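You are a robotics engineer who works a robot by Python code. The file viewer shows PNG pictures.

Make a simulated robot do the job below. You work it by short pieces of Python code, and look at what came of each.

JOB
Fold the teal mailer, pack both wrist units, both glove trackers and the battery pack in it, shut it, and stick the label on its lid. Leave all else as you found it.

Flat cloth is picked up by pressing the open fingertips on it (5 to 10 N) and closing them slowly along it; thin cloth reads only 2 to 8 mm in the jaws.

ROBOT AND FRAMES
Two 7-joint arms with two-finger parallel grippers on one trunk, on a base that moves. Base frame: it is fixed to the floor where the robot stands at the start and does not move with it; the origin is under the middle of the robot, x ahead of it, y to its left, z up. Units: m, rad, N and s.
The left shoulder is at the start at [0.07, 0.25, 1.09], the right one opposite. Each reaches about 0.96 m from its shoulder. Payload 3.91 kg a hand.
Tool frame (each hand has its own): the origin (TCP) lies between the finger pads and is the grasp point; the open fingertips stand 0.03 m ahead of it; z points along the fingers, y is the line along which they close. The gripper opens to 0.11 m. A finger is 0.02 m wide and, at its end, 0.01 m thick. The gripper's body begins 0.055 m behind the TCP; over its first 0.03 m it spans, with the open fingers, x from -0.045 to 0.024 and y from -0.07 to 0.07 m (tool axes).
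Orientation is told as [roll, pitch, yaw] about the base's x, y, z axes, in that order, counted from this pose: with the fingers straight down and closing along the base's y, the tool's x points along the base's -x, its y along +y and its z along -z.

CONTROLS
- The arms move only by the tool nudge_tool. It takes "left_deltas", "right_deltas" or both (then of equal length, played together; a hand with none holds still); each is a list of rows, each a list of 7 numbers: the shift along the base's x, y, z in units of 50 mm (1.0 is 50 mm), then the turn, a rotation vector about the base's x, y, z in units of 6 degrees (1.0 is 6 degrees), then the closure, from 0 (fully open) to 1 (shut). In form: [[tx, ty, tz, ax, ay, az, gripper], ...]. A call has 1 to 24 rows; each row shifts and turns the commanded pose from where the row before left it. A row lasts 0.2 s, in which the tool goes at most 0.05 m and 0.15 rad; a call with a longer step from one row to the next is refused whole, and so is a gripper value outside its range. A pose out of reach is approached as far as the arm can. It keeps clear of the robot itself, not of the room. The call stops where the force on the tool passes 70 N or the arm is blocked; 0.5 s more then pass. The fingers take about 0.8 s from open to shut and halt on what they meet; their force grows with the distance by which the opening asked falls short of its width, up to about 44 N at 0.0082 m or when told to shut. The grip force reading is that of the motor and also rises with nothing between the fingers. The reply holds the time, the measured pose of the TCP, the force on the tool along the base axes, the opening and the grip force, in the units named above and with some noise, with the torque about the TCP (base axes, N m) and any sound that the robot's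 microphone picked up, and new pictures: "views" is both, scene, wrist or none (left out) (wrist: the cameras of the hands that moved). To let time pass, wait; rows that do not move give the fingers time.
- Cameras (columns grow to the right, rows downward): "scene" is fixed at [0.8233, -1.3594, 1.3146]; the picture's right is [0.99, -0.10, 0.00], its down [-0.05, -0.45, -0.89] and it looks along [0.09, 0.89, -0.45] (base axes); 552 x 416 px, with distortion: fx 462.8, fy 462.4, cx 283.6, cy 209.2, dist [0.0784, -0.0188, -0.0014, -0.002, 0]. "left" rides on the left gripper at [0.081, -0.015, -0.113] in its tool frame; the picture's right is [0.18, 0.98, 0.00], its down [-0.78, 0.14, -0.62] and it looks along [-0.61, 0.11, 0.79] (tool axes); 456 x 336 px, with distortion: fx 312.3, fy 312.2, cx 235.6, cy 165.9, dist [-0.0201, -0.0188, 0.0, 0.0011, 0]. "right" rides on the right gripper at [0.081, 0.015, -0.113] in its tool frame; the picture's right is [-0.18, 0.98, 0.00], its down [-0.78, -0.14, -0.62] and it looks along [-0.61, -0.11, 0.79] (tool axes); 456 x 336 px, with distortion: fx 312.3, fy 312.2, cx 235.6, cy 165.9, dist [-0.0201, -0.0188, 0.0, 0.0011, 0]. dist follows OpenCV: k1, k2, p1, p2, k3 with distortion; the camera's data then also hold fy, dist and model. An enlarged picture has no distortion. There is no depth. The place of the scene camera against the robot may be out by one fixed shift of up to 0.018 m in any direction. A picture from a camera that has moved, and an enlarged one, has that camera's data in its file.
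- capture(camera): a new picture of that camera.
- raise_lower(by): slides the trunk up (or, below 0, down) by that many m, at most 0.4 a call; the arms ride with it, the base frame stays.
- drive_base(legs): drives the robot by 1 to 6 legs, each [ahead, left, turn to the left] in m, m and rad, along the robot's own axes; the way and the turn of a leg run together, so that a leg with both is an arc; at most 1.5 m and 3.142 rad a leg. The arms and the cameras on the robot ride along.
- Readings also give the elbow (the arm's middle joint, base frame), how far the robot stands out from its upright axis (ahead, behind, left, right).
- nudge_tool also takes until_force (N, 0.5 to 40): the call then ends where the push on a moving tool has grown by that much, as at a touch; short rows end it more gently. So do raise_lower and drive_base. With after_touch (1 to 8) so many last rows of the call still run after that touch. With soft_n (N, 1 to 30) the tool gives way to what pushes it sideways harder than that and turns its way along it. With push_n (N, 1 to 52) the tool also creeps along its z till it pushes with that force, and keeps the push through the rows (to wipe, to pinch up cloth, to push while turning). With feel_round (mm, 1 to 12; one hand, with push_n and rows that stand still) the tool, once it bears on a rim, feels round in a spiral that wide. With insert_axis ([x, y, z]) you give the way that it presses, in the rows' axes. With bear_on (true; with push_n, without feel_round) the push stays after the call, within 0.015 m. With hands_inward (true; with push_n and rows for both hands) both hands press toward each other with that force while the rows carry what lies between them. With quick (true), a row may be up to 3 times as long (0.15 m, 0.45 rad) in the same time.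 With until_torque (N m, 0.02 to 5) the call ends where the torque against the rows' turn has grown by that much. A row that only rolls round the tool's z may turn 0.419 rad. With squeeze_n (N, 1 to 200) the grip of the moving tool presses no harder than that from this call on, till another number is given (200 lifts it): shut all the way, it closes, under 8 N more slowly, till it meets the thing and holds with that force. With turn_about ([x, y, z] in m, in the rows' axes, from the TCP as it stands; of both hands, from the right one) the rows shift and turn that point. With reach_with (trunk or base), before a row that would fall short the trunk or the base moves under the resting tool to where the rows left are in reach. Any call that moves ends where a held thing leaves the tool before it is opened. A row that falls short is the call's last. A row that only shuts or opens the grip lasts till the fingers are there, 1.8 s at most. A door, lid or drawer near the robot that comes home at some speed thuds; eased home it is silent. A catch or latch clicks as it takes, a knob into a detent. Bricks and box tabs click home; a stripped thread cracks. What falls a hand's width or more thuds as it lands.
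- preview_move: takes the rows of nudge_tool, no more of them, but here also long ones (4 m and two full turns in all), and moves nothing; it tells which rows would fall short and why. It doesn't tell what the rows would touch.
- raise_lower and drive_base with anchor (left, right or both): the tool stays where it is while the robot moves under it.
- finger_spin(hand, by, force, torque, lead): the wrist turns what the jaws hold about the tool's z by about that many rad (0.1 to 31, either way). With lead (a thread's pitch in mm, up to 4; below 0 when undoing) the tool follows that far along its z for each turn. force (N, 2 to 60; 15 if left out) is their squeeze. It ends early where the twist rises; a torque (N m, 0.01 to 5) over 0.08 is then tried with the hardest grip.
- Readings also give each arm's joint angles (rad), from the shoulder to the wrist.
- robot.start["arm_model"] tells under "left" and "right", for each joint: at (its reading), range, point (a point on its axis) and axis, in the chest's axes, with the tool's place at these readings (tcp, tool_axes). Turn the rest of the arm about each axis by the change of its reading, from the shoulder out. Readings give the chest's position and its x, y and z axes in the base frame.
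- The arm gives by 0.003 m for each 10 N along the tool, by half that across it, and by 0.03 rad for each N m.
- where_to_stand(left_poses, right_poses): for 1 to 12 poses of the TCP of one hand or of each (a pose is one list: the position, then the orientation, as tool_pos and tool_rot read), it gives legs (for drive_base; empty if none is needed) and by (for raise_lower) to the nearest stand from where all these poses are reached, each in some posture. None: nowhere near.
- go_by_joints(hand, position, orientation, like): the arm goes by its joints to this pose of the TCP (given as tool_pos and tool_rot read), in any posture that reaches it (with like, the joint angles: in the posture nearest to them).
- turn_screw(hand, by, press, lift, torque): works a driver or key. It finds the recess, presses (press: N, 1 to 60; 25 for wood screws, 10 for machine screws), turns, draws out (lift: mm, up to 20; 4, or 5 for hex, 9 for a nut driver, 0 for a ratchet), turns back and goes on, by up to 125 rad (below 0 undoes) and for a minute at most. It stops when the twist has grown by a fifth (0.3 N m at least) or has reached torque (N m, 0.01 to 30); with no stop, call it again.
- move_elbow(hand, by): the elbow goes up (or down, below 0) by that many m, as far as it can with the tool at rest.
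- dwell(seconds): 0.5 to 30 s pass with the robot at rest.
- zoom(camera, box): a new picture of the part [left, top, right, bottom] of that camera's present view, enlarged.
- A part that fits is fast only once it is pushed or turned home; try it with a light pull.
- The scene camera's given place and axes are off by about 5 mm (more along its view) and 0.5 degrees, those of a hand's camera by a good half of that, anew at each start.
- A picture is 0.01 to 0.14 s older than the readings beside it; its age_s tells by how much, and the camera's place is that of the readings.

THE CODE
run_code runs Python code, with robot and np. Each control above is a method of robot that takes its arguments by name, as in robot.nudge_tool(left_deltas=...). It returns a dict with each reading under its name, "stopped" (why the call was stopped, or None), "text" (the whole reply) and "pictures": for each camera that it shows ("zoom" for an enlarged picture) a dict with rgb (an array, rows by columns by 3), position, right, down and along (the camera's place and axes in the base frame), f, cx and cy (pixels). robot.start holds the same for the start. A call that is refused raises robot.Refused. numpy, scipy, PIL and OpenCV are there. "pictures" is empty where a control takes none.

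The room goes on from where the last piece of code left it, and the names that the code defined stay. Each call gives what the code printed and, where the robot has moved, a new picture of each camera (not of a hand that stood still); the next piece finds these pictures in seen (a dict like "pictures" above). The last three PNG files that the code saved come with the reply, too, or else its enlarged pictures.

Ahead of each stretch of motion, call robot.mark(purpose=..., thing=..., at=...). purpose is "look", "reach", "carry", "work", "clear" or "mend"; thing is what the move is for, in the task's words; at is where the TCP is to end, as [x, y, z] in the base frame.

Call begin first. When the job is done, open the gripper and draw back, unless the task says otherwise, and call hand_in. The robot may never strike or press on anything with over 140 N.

Request:
begin()

```text
The code runs in /workdir/runs/start0.
time: 0.0
left_tool_pos: [0.5175, 0.1584, 0.9722]
left_tool_rot: [0.001, -0.001, -0.001]
left_ft_force: [-0.6, 0.6, -0.5]
left_wrist_torque: [-0.05, 0.0, 0.05]
left_gripper_width: 0.1098
left_gripper_force: 0.1
left_joint angles: [1.29, 0.634, -1.014, 1.976, 1.501, -2.012, 1.264]
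left_elbow: [0.3928, 0.4739, 1.0073]
right_tool_pos: [0.4571, -0.2059, 1.0068]
right_tool_rot: [0.002, 0.002, 0.001]
right_ft_force: [-0.2, -0.9, 0.6]
right_wrist_torque: [-0.02, 0.05, 0.01]
right_gripper_width: 0.1099
right_gripper_force: 0.1
right_joint angles: [1.358, 0.801, -0.984, 2.157, -1.456, 2.011, -1.805]
right_elbow: [0.3569, -0.5254, 1.0405]
trunk travel left (down, up): [-0.525, 0.415]
robot x, y, heading: [-0.0009, 0.0018, 0.004]
stands out: [0.567, 0.29, 0.555, 0.608]
chest position: [0.0034, -0.0, 1.0892]
chest axes: [[1.0, 0.0, -0.0038], [0.0, 1.0, 0.0002], [0.0038, -0.0002, 1.0]]
at 0 s; pictures: scene, right, left
```

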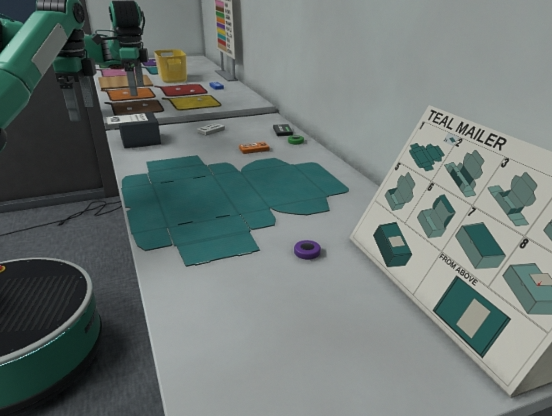

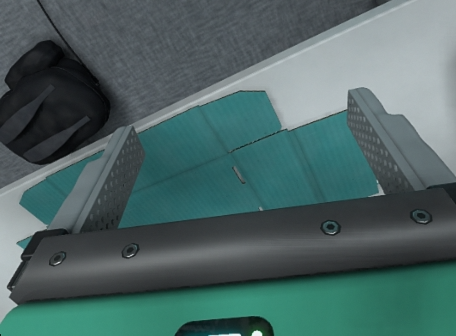

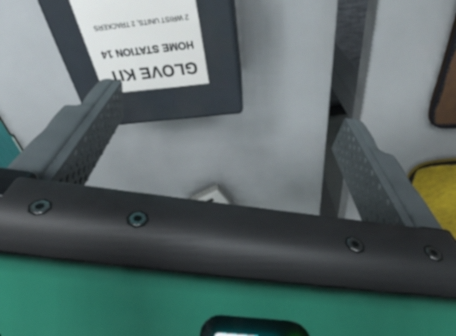

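```python
from PIL import Image
import os
def sv(p,name,scale=1):
    im=Image.fromarray(p['rgb'] if isinstance(p,dict) else p)
    if scale!=1: im=im.resize((int(im.width*scale),int(im.height*scale)),Image.LANCZOS)
    im.save(name)
print(robot.start.keys())
for k,p in robot.start['pictures'].items():
    print(k,{a:b for a,b in p.items() if a!='rgb'})
r=robot.zoom('scene',[340,90,552,400]); sv(r['pictures']['zoom'],'a.png'); print(r['pictures']['zoom']['rgb'].shape)
r=robot.zoom('scene',[110,130,360,280]); sv(r['pictures']['zoom'],'b.png')
r=robot.zoom('scene',[90,90,330,190]); sv(r['pictures']['zoom'],'c.png')
print(robot.start['arm_model'])
```

```text
dict_keys(['stopped', 'text', 'time', 'left_tool_pos', 'left_tool_rot', 'left_ft_force', 'left_wrist_torque', 'left_gripper_width', 'left_gripper_force', 'left_joint angles', 'left_elbow', 'right_tool_pos', 'right_tool_rot', 'right_ft_force', 'right_wrist_torque', 'right_gripper_width', 'right_gripper_force', 'right_joint angles', 'right_elbow', 'trunk travel left (down, up)', 'robot x, y, heading', 'stands out', 'chest position', 'chest axes', 'pictures', 'arm_model'])
scene {'position': array([ 0.8233, -1.3594,  1.3146]), 'right': array([ 0.995 , -0.0995,  0.    ]), 'down': array([-0.0453, -0.4525, -0.8906]), 'along': array([ 0.0886,  0.8862, -0.4548]), 'f': 462.8, 'cx': 283.6, 'cy': 209.2, 'fy': 462.4, 'dist': array([ 0.0784, -0.0188, -0.0014, -0.002 ,  0.    ]), 'model': 'radial', 'age_s': 0.061}
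right {'position': array([ 0.377 , -0.1914,  1.1201]), 'right': array([ 1.791e-01,  9.838e-01, -2.000e-04]), 'down': array([ 0.776 , -0.1411,  0.6148]), 'along': array([ 0.6049, -0.1103, -0.7887]), 'f': 312.3, 'cx': 235.6, 'cy': 165.9, 'fy': 312.2, 'dist': array([-0.0201, -0.0188,  0.    ,  0.0011,  0.    ]), 'model': 'radial', 'age_s': 0.052}
left {'position': array([0.4377, 0.144 , 1.0845]), 'right': array([-0.1788,  0.9839,  0.0023]), 'down': array([0.7766, 0.1397, 0.6143]), 'along': array([ 0.604 ,  0.1116, -0.7891]), 'f': 312.3, 'cx': 235.6, 'cy': 165.9, 'fy': 312.2, 'dist': array([-0.0201, -0.0188,  0.    ,  0.0011,  0.    ]), 'model': 'radial', 'age_s': 0.055}
Traceback (most recent call last):
  File "code1", line 11, in <module>
    r=robot.zoom('scene',[340,90,552,400]); sv(r['pictures']['zoom'],'a.png'); print(r['pictures']['zoom']['rgb'].shape)
TypeError: Robot.__getattr__.<locals>.call() takes 0 positional arguments but 2 were given
at 0 s; pictures: none, as the robot has not moved
```

```python
def zoom(cam,box,name=None):
    r=robot.zoom(camera=cam,box=box); p=r['pictures']['zoom']
    if name: sv(p,name)
    return p
za=zoom('scene',[340,90,552,400],'a.png'); print(za['rgb'].shape)
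zb=zoom('scene',[110,130,360,280],'b.png'); print(zb['rgb'].shape,{a:b for a,b in zb.items() if a!='rgb'})
zc=zoom('scene',[90,90,330,190],'c.png')
print(robot.start['arm_model'])
```

```text
(417, 552, 3)
(417, 552, 3) {'position': array([ 0.8233, -1.3594,  1.3146]), 'right': array([ 0.995 , -0.0995,  0.    ]), 'down': array([-0.0453, -0.4525, -0.8906]), 'along': array([ 0.0886,  0.8862, -0.4548]), 'f': 1031.1, 'cx': 381.8, 'cy': 217.7, 'age_s': 0.061}
{'left': {'at': [1.28962, 0.63286, -1.01334, 1.97589, 1.50081, -2.01167, 1.26327], 'range': [[-1.15192, 2.96706], [-0.40143, 2.56563], [-2.56563, 2.56563], [0.03491, 2.51327], [-2.86234, 2.86234], [-2.00713, 2.00713], [-3.00197, 3.00197]], 'point': [[0.0658, 0.1746, 0.0005], [0.0658, 0.2502, 0.0005], [0.1589, 0.3212, -0.026], [0.3886, 0.4731, -0.0804], [0.4399, 0.3765, -0.0308], [0.5081, 0.1597, 0.077], [0.5085, 0.1597, 0.022]], 'axis': [[0.0, -1.0, 0.0002], [0.2738, 0.0002, 0.9618], [-0.7756, -0.5913, 0.221], [0.0685, -0.4268, -0.9018], [-0.2712, 0.8619, -0.4285], [-0.953, -0.303, -0.0065], [-0.0067, -0.0002, 1.0]], 'slides': [False, False, False, False, False, False, False], 'tcp': [0.5094, 0.1597, -0.113], 'tool_axes': [[-1.0, -0.0003, -0.0067], [-0.0003, 1.0, 0.0002], [0.0067, 0.0002, -1.0]]}, 'right': {'at': [1.35839, 0.80093, -0.98524, 2.15705, -1.4556, 2.01062, -1.80415], 'range': [[-1.15192, 2.96706], [-0.40143, 2.56563], [-2.56563, 2.56563], [0.03491, 2.51327], [-2.86234, 2.86234], [-2.00713, 2.00713], [-3.00197, 3.00197]], 'point': [[0.0658, -0.1742, 0.0006], [0.0658, -0.2498, 0.0006], [0.1475, -0.3359, -0.0166], [0.3522, -0.5254, -0.0486], [0.3957, -0.4267, 0.0041], [0.4476, -0.2051, 0.1115], [0.448, -0.2052, 0.0565]], 'axis': [[0.0, -1.0, 0.0002], [-0.207, -0.0002, -0.9783], [0.6809, -0.7181, -0.1439], [-0.2157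, -0.3845, 0.8976], [0.2063, 0.8805, 0.4268], [-0.9729, 0.2312, -0.0067], [0.0068, -0.0004, -1.0]], 'slides': [False, False, False, False, False, False, False], 'tcp': [0.4489, -0.2052, -0.0785], 'tool_axes': [[-1.0, -0.0001, -0.0068], [-0.0001, 1.0, -0.0004], [0.0068, -0.0004, -1.0]]}}
at 0 s; pictures: a.png, b.png, c.png
```

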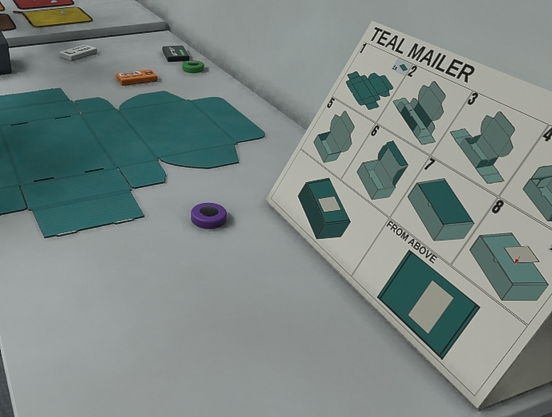

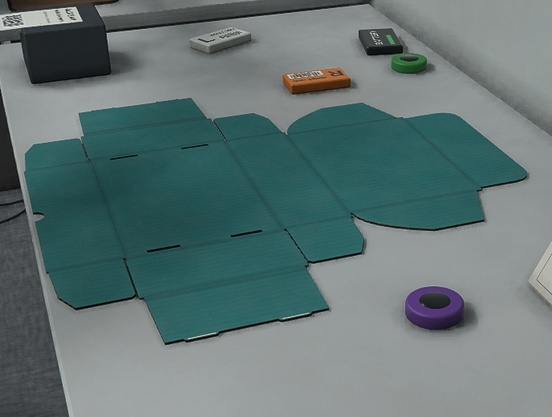

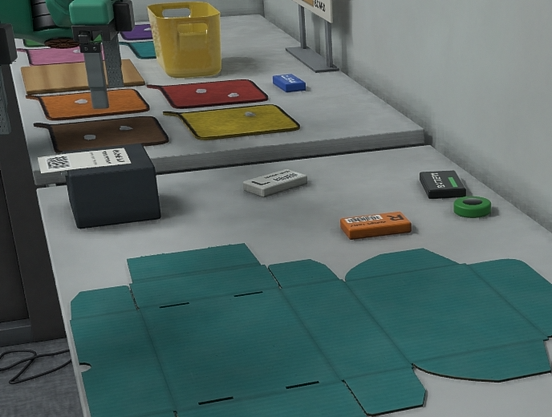

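```python
z=zoom('scene',[400,120,500,205]); sv(z,'a.png',1.8)
z=zoom('scene',[462,140,552,230]); sv(z,'b.png',1.8)
z=zoom('scene',[370,160,470,245]); sv(z,'c.png',1.8)
```

```text
at 0 s; pictures: a.png, b.png, c.png
```

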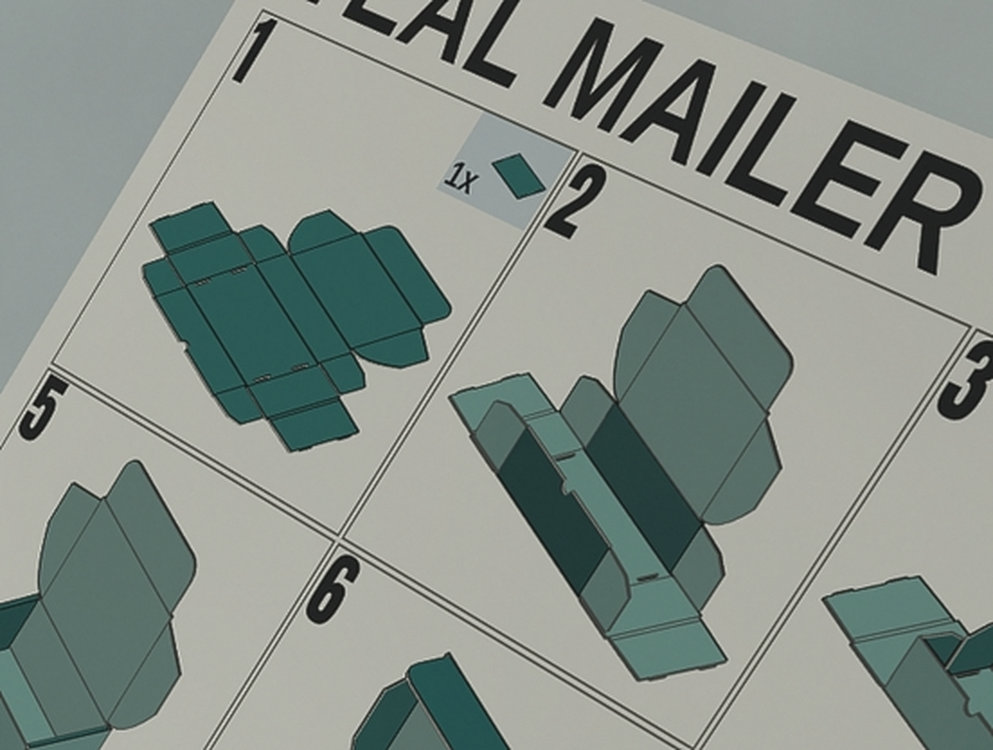

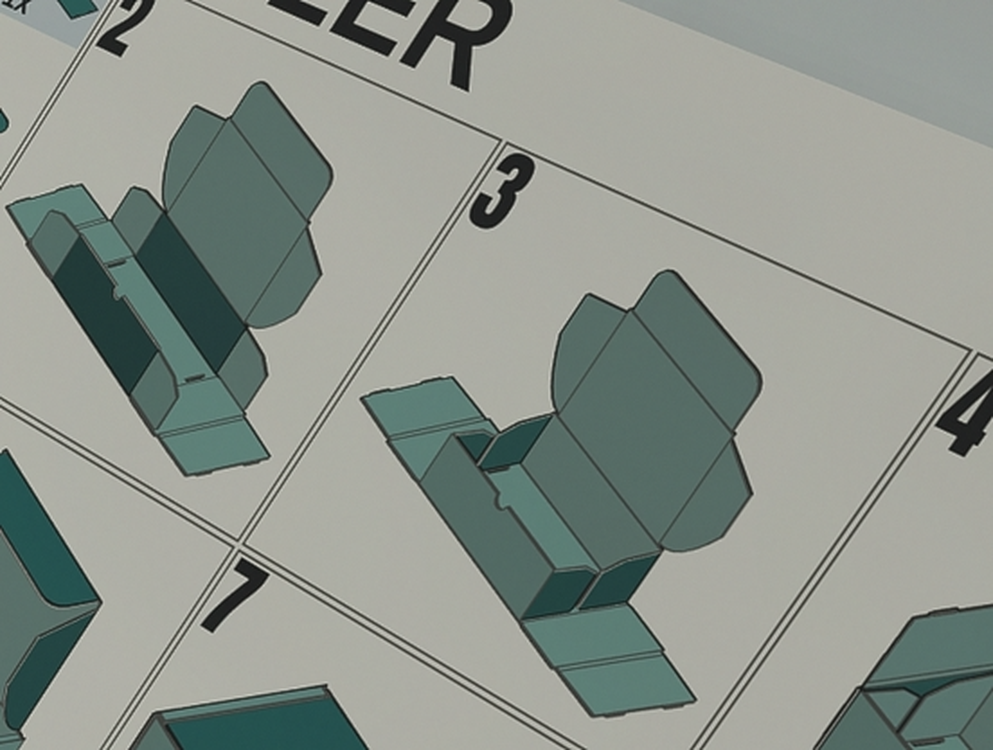

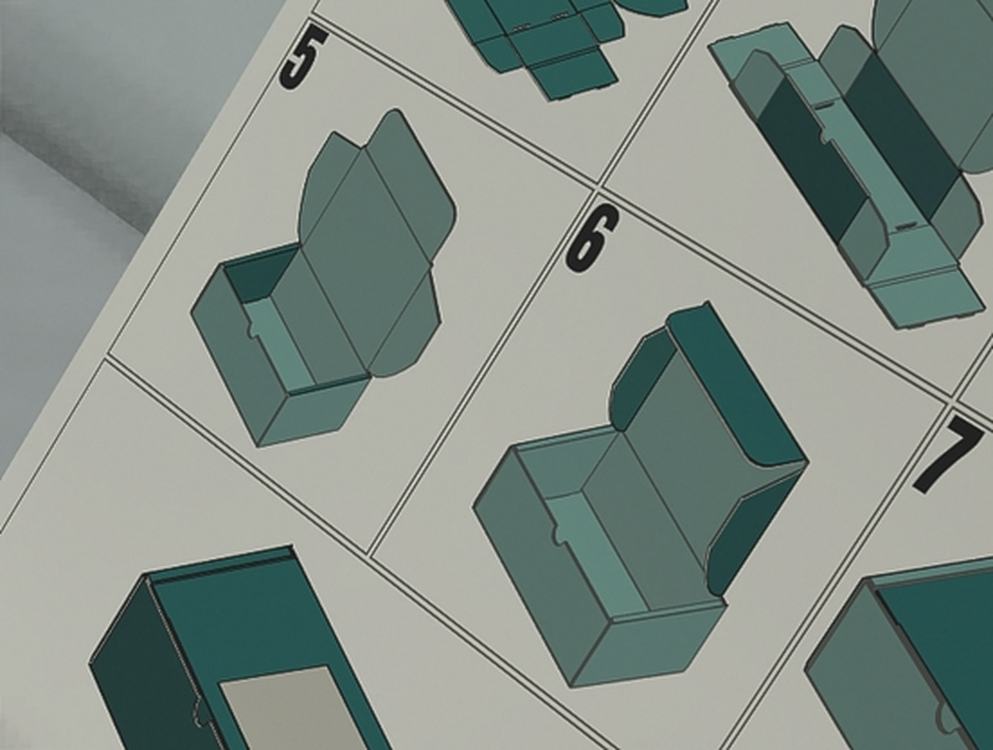

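```python
z=zoom('scene',[442,205,552,315]); sv(z,'a.png',1.8)
z=zoom('scene',[415,245,535,365]); sv(z,'b.png',1.8)
z=zoom('scene',[355,205,445,280]); sv(z,'c.png',1.8)
```

```text
at 0 s; pictures: a.png, b.png, c.png
```

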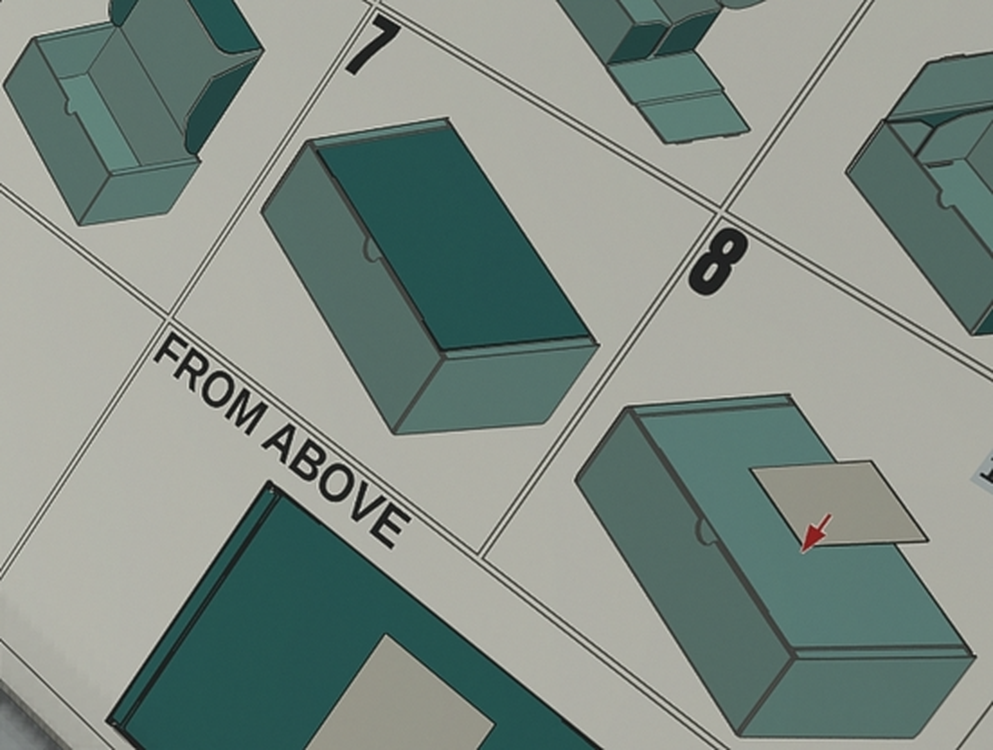

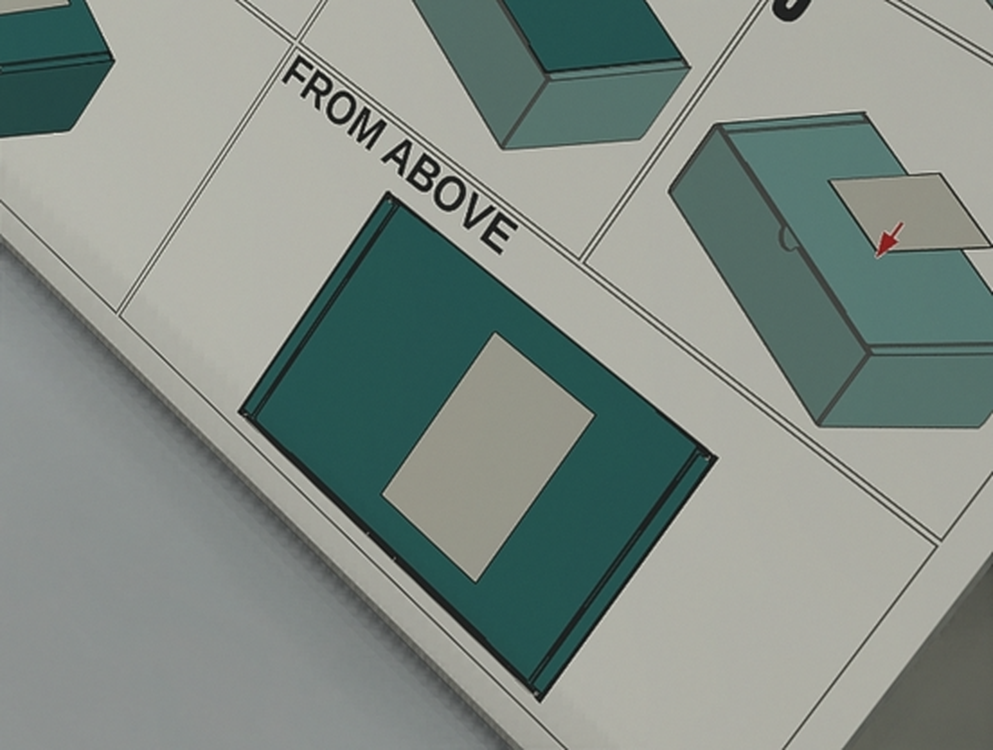

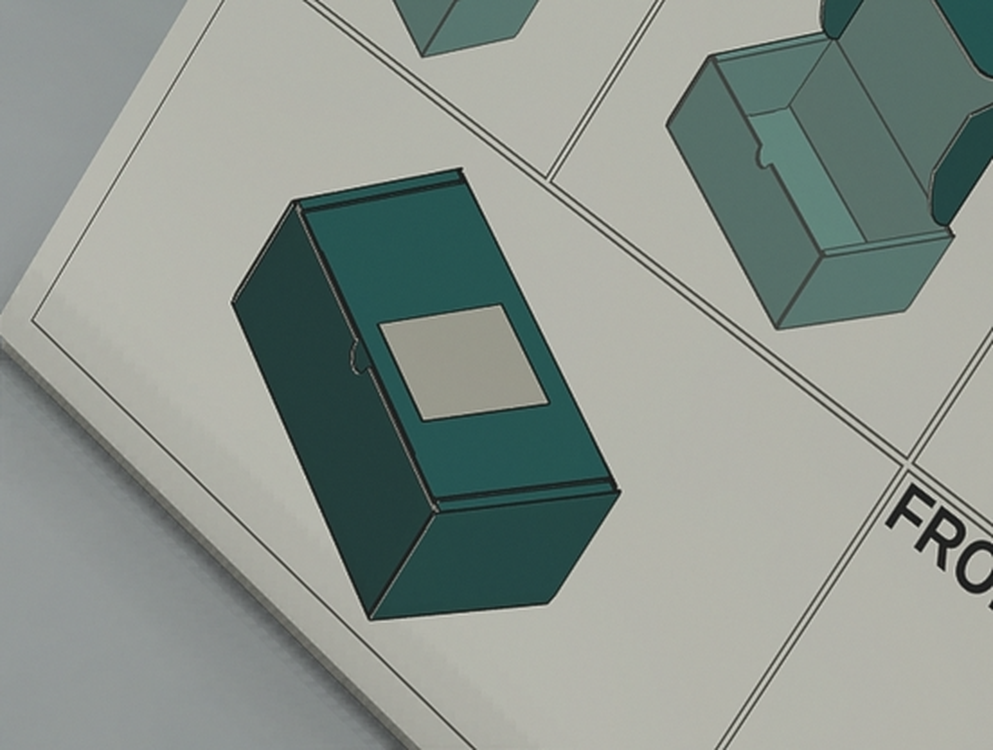

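```python
z1=zoom('scene',[115,185,235,275]); sv(z1,'a.png',2)
z2=zoom('scene',[115,140,235,230]); sv(z2,'b.png',2)
z3=zoom('scene',[225,145,355,243]); sv(z3,'c.png',2)
for z in (z1,z2,z3): print(z['f'],z['cx'],z['cy'])
```

```text
2147.1 774.8 112.1
2149.0 775.0 320.4
1967.1 248.5 272.9
at 0 s; pictures: a.png, b.png, c.png
```

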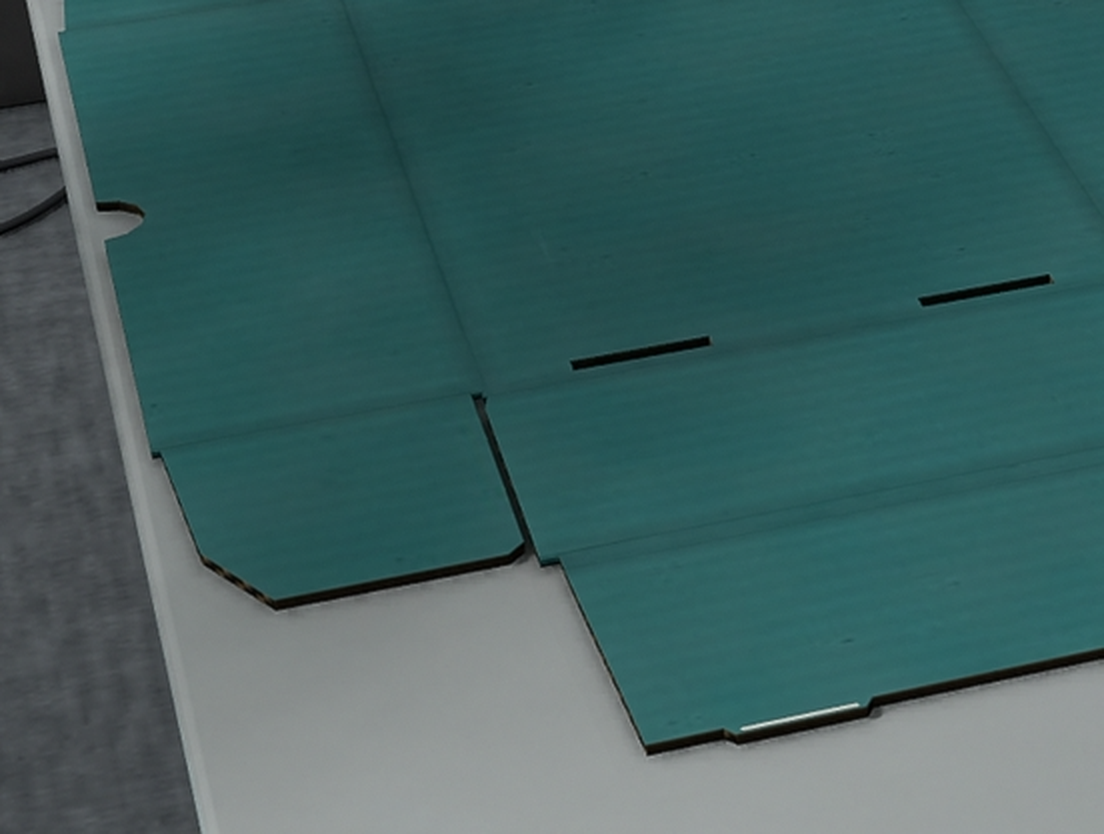

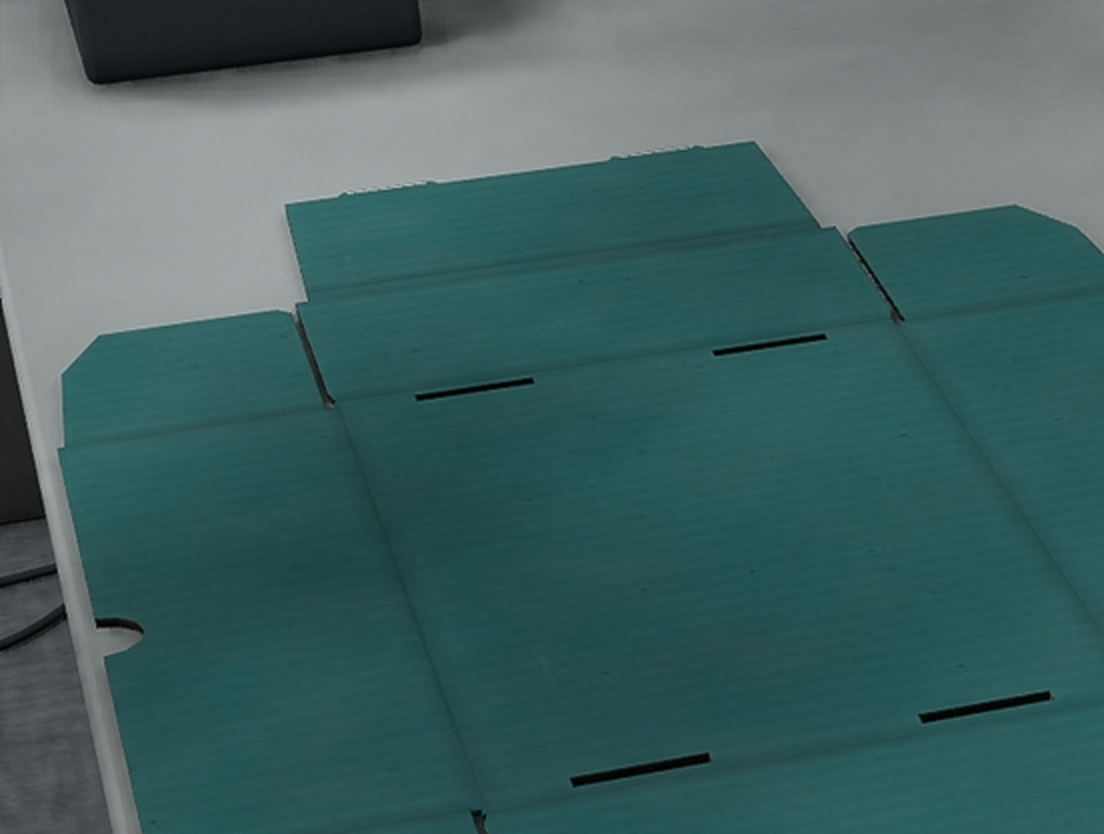

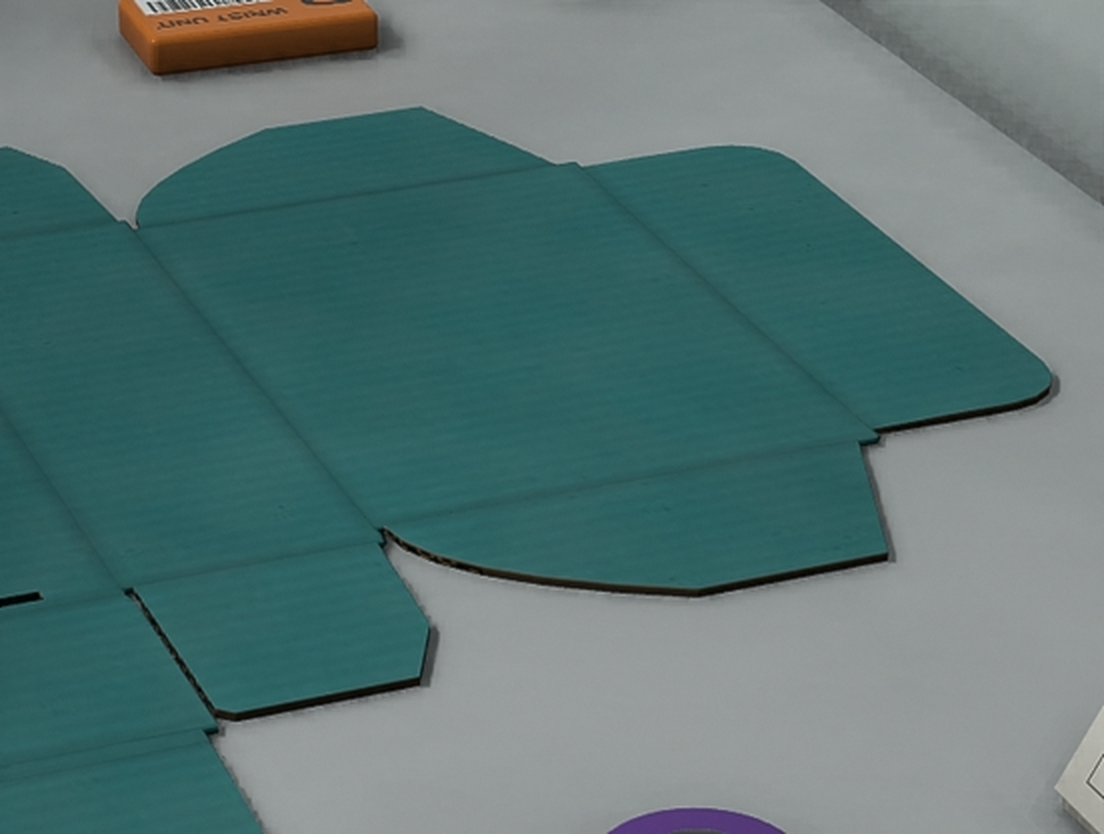

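```python
zr=zoom('right',[0,0,456,336]); sv(zr,'a.png',2.4)
zl=zoom('left',[0,0,456,336]); sv(zl,'b.png',2.4)
z4=zoom('scene',[95,100,175,160]); sv(z4,'c.png',2)
for z in (zr,zl,z4): print(z['rgb'].shape,z['f'],z['cx'],z['cy'])
```

```text
(334, 456, 3) 299.0 234.2 164.7
(334, 456, 3) 299.0 234.2 164.7
(417, 552, 3) 3229.3 1298.7 754.7
at 0 s; pictures: a.png, b.png, c.png
```

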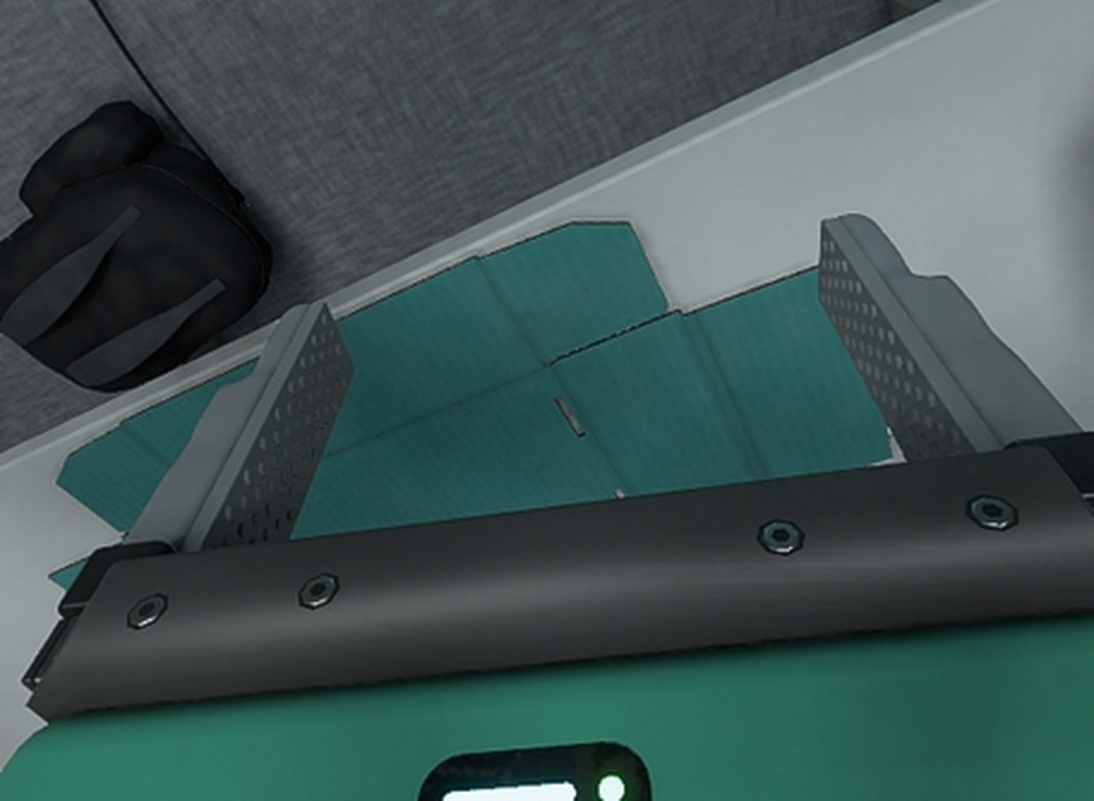

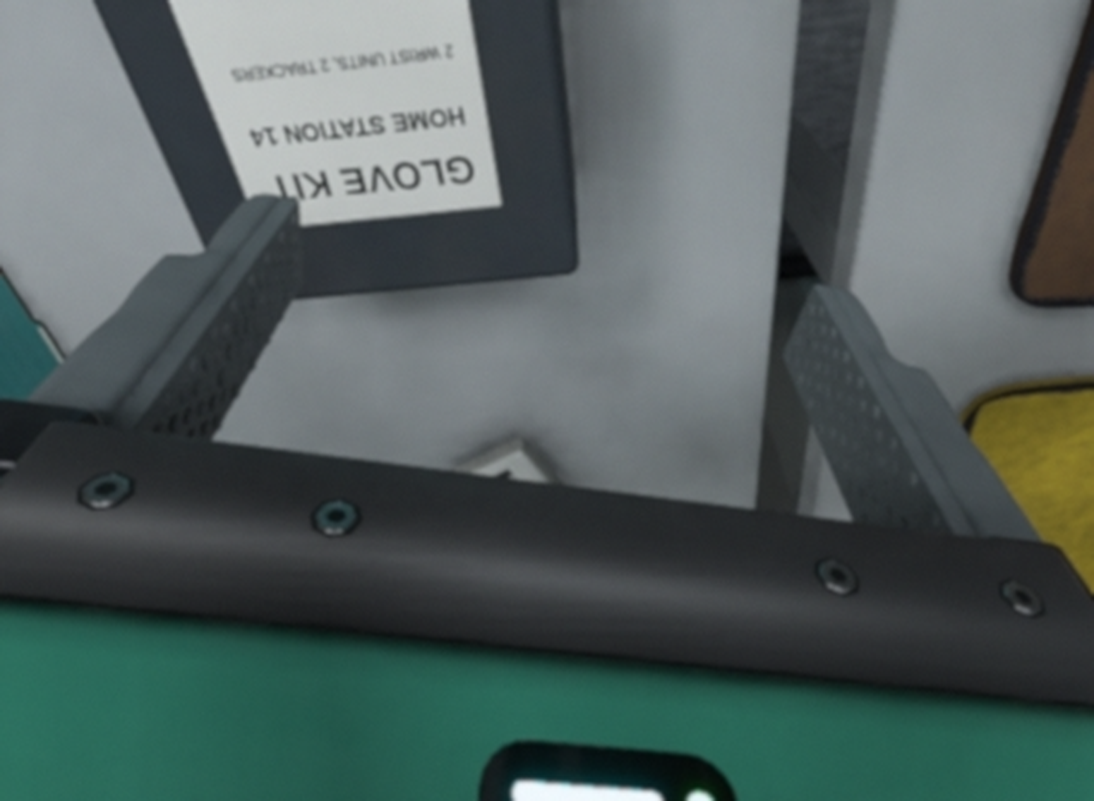

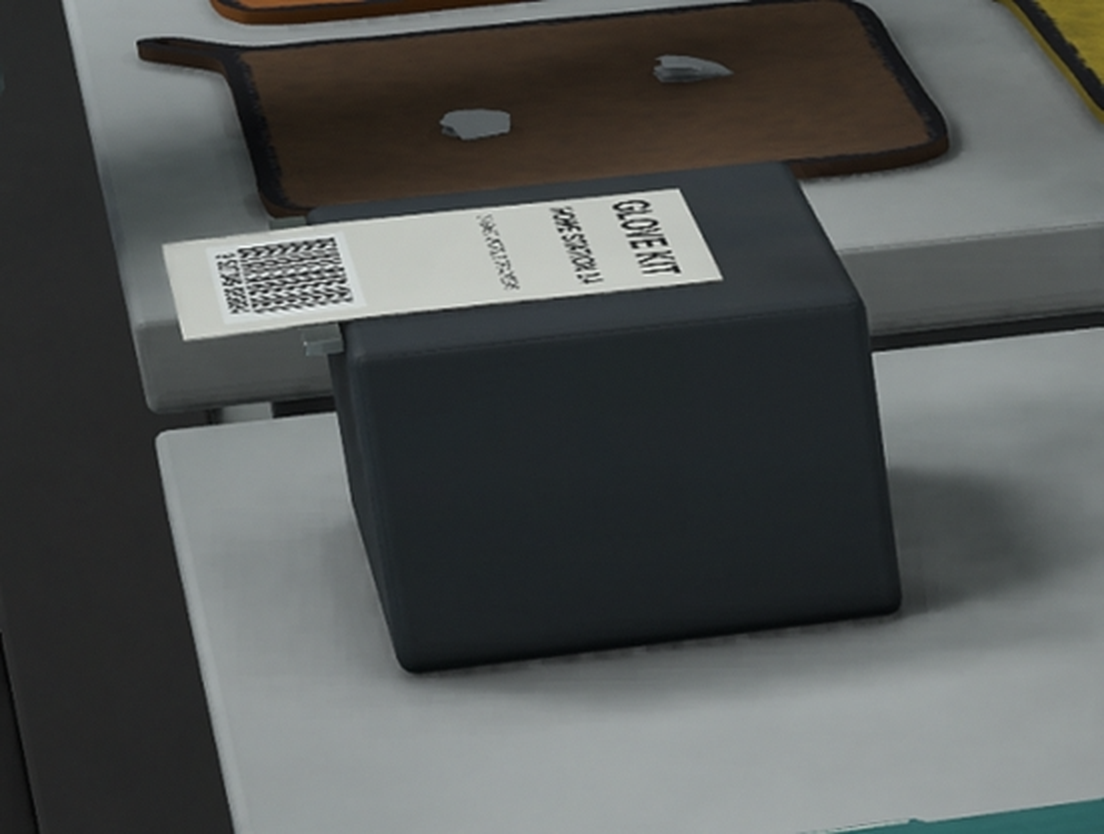

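```python
import cv2
np.set_printoptions(precision=4,suppress=True,linewidth=150)
def ray(p,u,v,s=1):
    u=(u+0.5)/s-0.5; v=(v+0.5)/s-0.5
    if 'dist' in p and p.get('dist') is not None:
        K=np.array([[p['f'],0,p['cx']],[0,p.get('fy',p['f']),p['cy']],[0,0,1]])
        x,y=cv2.undistortPoints(np.array([[[u,v]]],float),K,np.array(p['dist'],float))[0,0]
    else:
        x=(u-p['cx'])/p['f']; y=(v-p['cy'])/p['f']
    d=x*np.array(p['right'])+y*np.array(p['down'])+np.array(p['along'])
    return np.array(p['position'],float),d/np.linalg.norm(d)
def onz(p,u,v,z,s=1):
    o,d=ray(p,u,v,s); return o+d*(z-o[2])/d[2]
def tri(*rays):
    A=np.zeros((3,3));b=np.zeros(3)
    for o,d in rays:
        M=np.eye(3)-np.outer(d,d);A+=M;b+=M@o
    X=np.linalg.solve(A,b)
    return X,[float(np.linalg.norm((np.eye(3)-np.outer(d,d))@(X-o))) for o,d in rays]
def proj(p,X,s=1):
    X=np.atleast_2d(X)-np.array(p['position'])
    c=np.stack([X@np.array(p['right']),X@np.array(p['down']),X@np.array(p['along'])],1)
    x=c[:,0]/c[:,2];y=c[:,1]/c[:,2]
    if p.get('dist') is not None:
        k1,k2,p1,p2,k3=p['dist'];r2=x*x+y*y;g=1+k1*r2+k2*r2*r2+k3*r2**3
        x,y=x*g+2*p1*x*y+p2*(r2+2*x*x),y*g+p1*(r2+2*y*y)+2*p2*x*y
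    u=x*p['f']+p['cx'];v=y*p.get('fy',p['f'])+p['cy']
    return np.stack([(u+.5)*s-.5,(v+.5)*s-.5],1)
pairs=[((573,221),z2,(62,373)),((629,222),z2,(98,335)),((683,311),z2,(297,303)),((549,363),z2,(331,405)),((558,399),z2,(416,398)),((583,434),z2,(534,381)),((66,455),z1,(201,557)),((56,484),z1,(276,603)),((48,577),z1,(540,561))]
for a,z,b in pairs:
    print(tri(ray(zr,*a,2.4),ray(z,*b,2)))
print('label',tri(ray(zl,501,206,2.4),ray(z4,680,189,2)))
print('disp',tri(ray(zl,577,270,2.4),ray(z4,790,163,2)))
```

```text
(array([ 0.5119, -0.209 ,  0.8282]), [0.004722469346151824, 0.004722469346151601])
(array([ 0.5169, -0.1848,  0.829 ]), [0.005229401563427263, 0.0052294015634271164])
(array([ 0.5689, -0.1645,  0.8268]), [0.006473778237580892, 0.006473778237580792])
(array([ 0.5888, -0.234 ,  0.8243]), [0.006193681288182641, 0.0061936812881827315])
(array([ 0.6123, -0.2337,  0.825 ]), [0.006311431985004936, 0.006311431985004956])
(array([ 0.6426, -0.2244,  0.8232]), [0.008068538015504957, 0.008068538015505122])
(array([ 0.6045, -0.5218,  0.8161]), [0.0029042458279602765, 0.0029042458279600605])
(array([ 0.6244, -0.5422,  0.8158]), [0.0024203549726371453, 0.002420354972637251])
(array([ 0.6836, -0.5714,  0.8381]), [0.005913917909072051, 0.005913917909072031])
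label (array([0.5225, 0.1439, 0.9051]), [0.0065547054511853175, 0.006554705451185481])
disp (array([0.5418, 0.1687, 0.902 ]), [0.008978717621866894, 0.00897871762186672])
at 0 s; pictures: none, as the robot has not moved
```

```python
def ortho(p,z,x0,x1,y0,y1,res=0.001,grid=0.05,name=None):
    # image: up=+x, left=+y
    xs=np.arange(x1,x0,-res); ys=np.arange(y1,y0,-res)
    X,Y=np.meshgrid(xs,ys,indexing='ij')
    P=np.stack([X.ravel(),Y.ravel(),np.full(X.size,z)],1)
    uv=proj(p,P).astype(np.float32)
    im=cv2.remap(p['rgb'],uv[:,0].reshape(X.shape),uv[:,1].reshape(X.shape),cv2.INTER_CUBIC)
    im=np.ascontiguousarray(im)
    if grid:
        for x in np.arange(np.ceil(x0/grid)*grid,x1,grid):
            r=int(round((x1-x)/res)); cv2.line(im,(0,r),(12,r),(255,255,0),1); cv2.putText(im,'%.2f'%x,(14,r+4),0,0.4,(255,255,0),1)
        for y in np.arange(np.ceil(y0/grid)*grid,y1,grid):
            c=int(round((y1-y)/res)); cv2.line(im,(c,0),(c,12),(255,255,0),1); cv2.putText(im,'%.2f'%y,(c-16,24),0,0.4,(255,255,0),1)
    if name: Image.fromarray(im).save(name)
    return im
zb=zoom('scene',[100,100,380,310])
ortho(zb,0.822,0.4,1.15,-0.8,0.3,0.001,name='a.png')
z5=zoom('scene',[50,55,160,138]); sv(z5,'b.png',2)
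for P in [(0.4571,-0.2059-0.055,0.9768),(0.4571,-0.2059+0.055,0.9768),(0.5175,0.1584-0.055,0.9422),(0.5175,0.1584+0.055,0.9422)]:
    print(proj(z5,P,2))
z6=zoom('scene',[190,105,320,165]); sv(z6,'c.png',2)
```

```text
[[296.2853 770.4718]]
[[419.2308 637.5195]]
[[859.4935 508.4614]]
[[919.1697 421.9045]]
at 0 s; pictures: a.png, b.png, c.png
```

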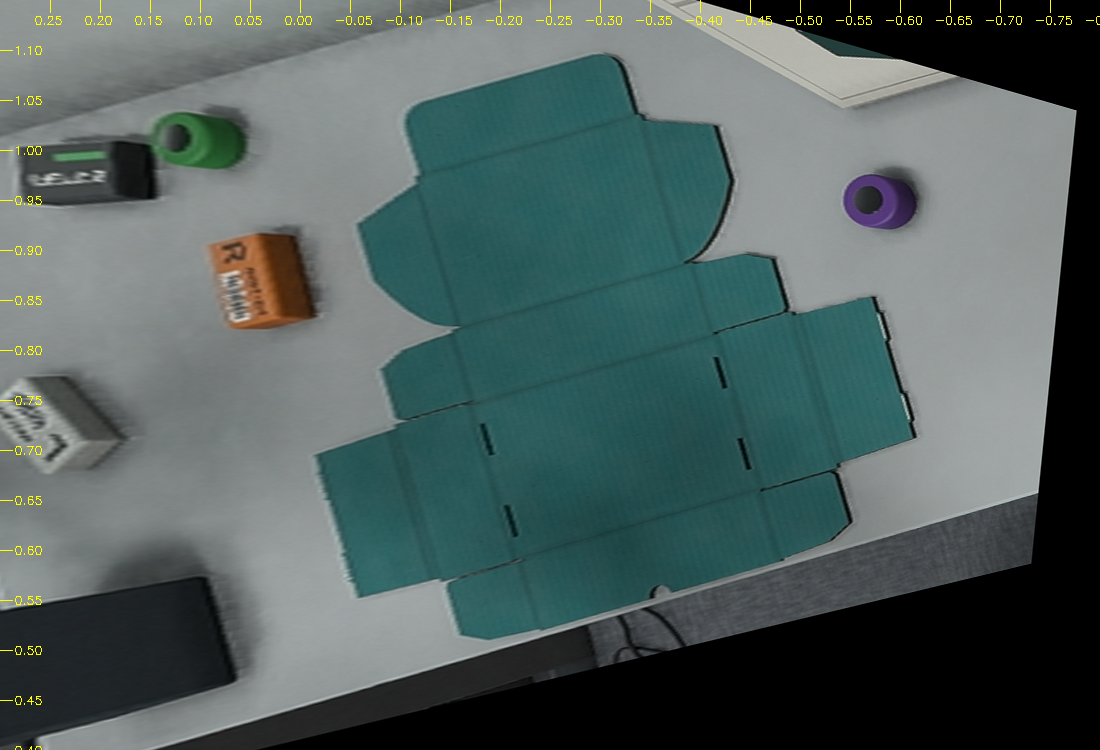

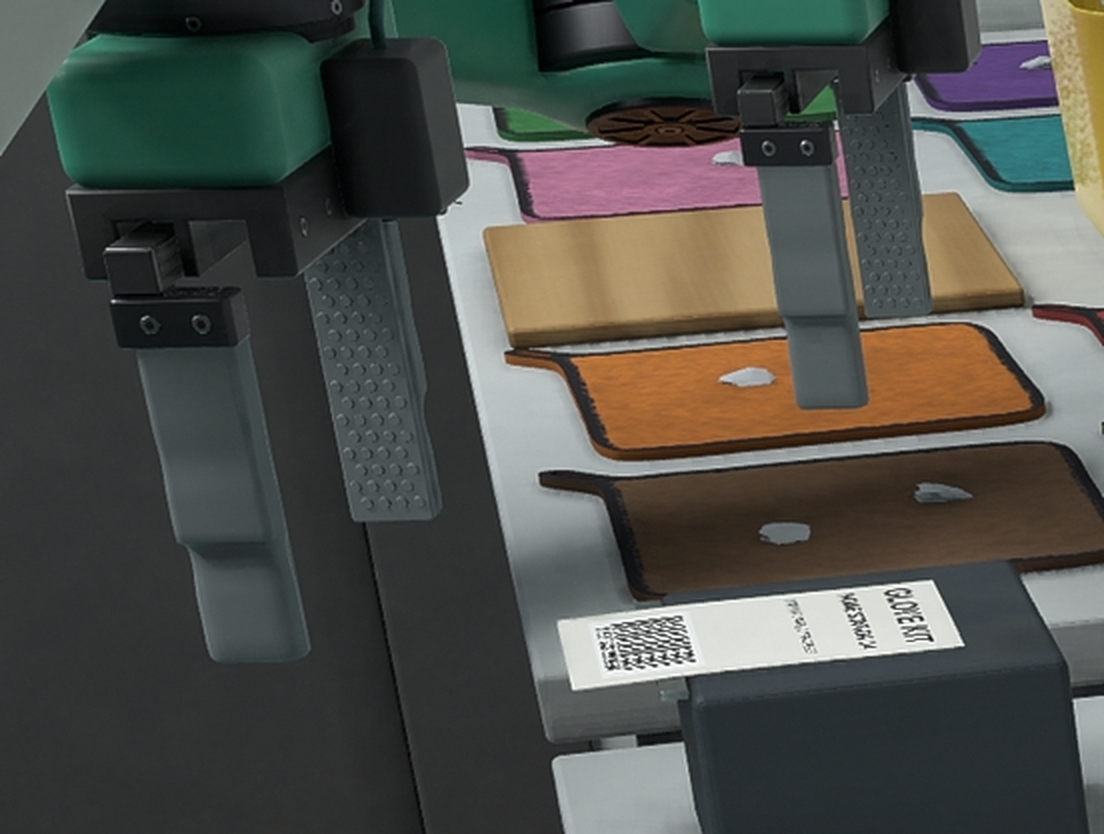

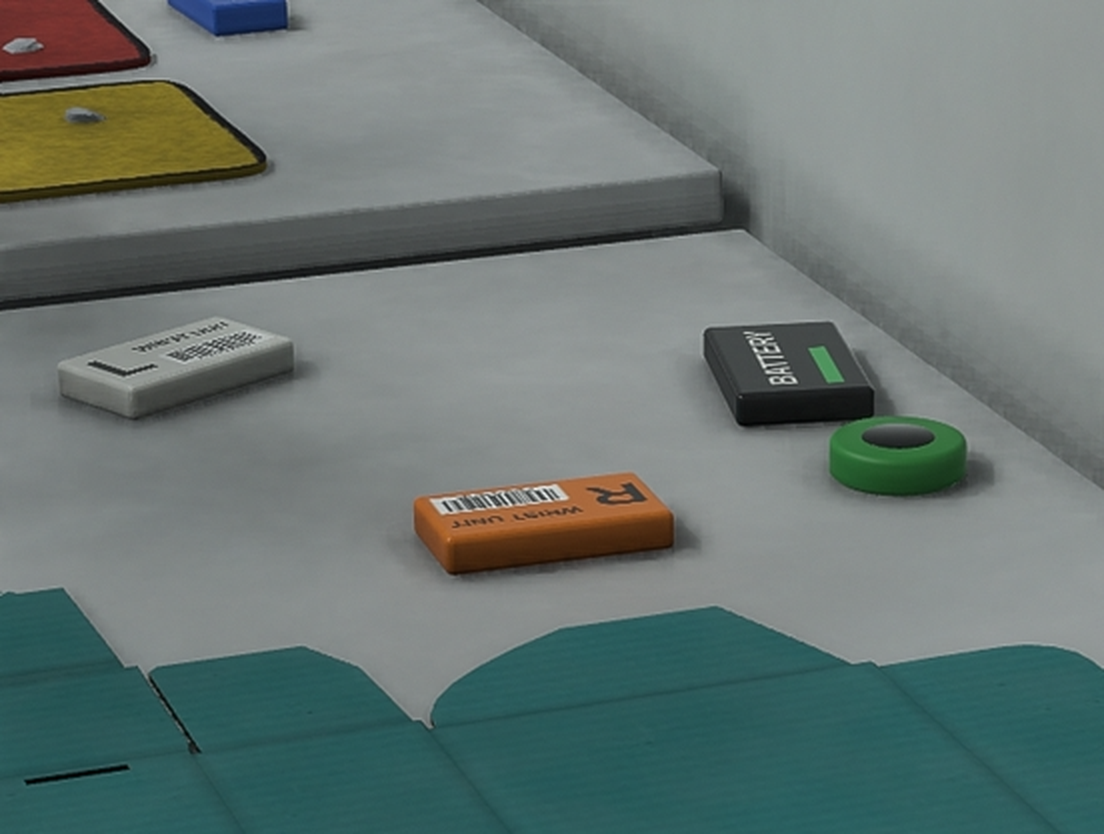

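```python
from scipy.spatial.transform import Rotation as Rot
R0=np.diag([-1.,1,-1])
def Rtool(rpy): return Rot.from_euler('xyz',rpy).as_matrix()@R0
def rpy_of(R): return Rot.from_matrix(R@R0.T).as_euler('xyz')
S=robot.start
for h,z in (('right',zr),('left',zl)):
    R=Rtool(S[h+'_tool_rot']);p=np.array(S[h+'_tool_pos'])
    for x in (0.01,-0.01):
        for y in (-0.055,0.055):
            print(h,x,y,proj(z,p+R@np.array([x,y,0.03]),2.4))
z=zoom('right',[90,80,170,160]); sv(z,'a.png',2); zr1=z
z=zoom('right',[320,70,400,150]); sv(z,'b.png',2); zr2=z
z7=zoom('scene',[55,65,105,130]); sv(z7,'c.png',2)
```

```text
right 0.01 -0.055 [[317.6066 290.5816]]
right 0.01 0.055 [[812.4316 208.3034]]
right -0.01 -0.055 [[349.3151 361.3009]]
right -0.01 0.055 [[809.712  290.5189]]
left 0.01 -0.055 [[310.5436 209.6689]]
left 0.01 0.055 [[808.2979 292.402 ]]
left -0.01 -0.055 [[313.3966 292.3738]]
left -0.01 0.055 [[776.4997 363.5648]]
at 0 s; pictures: a.png, b.png, c.png
```

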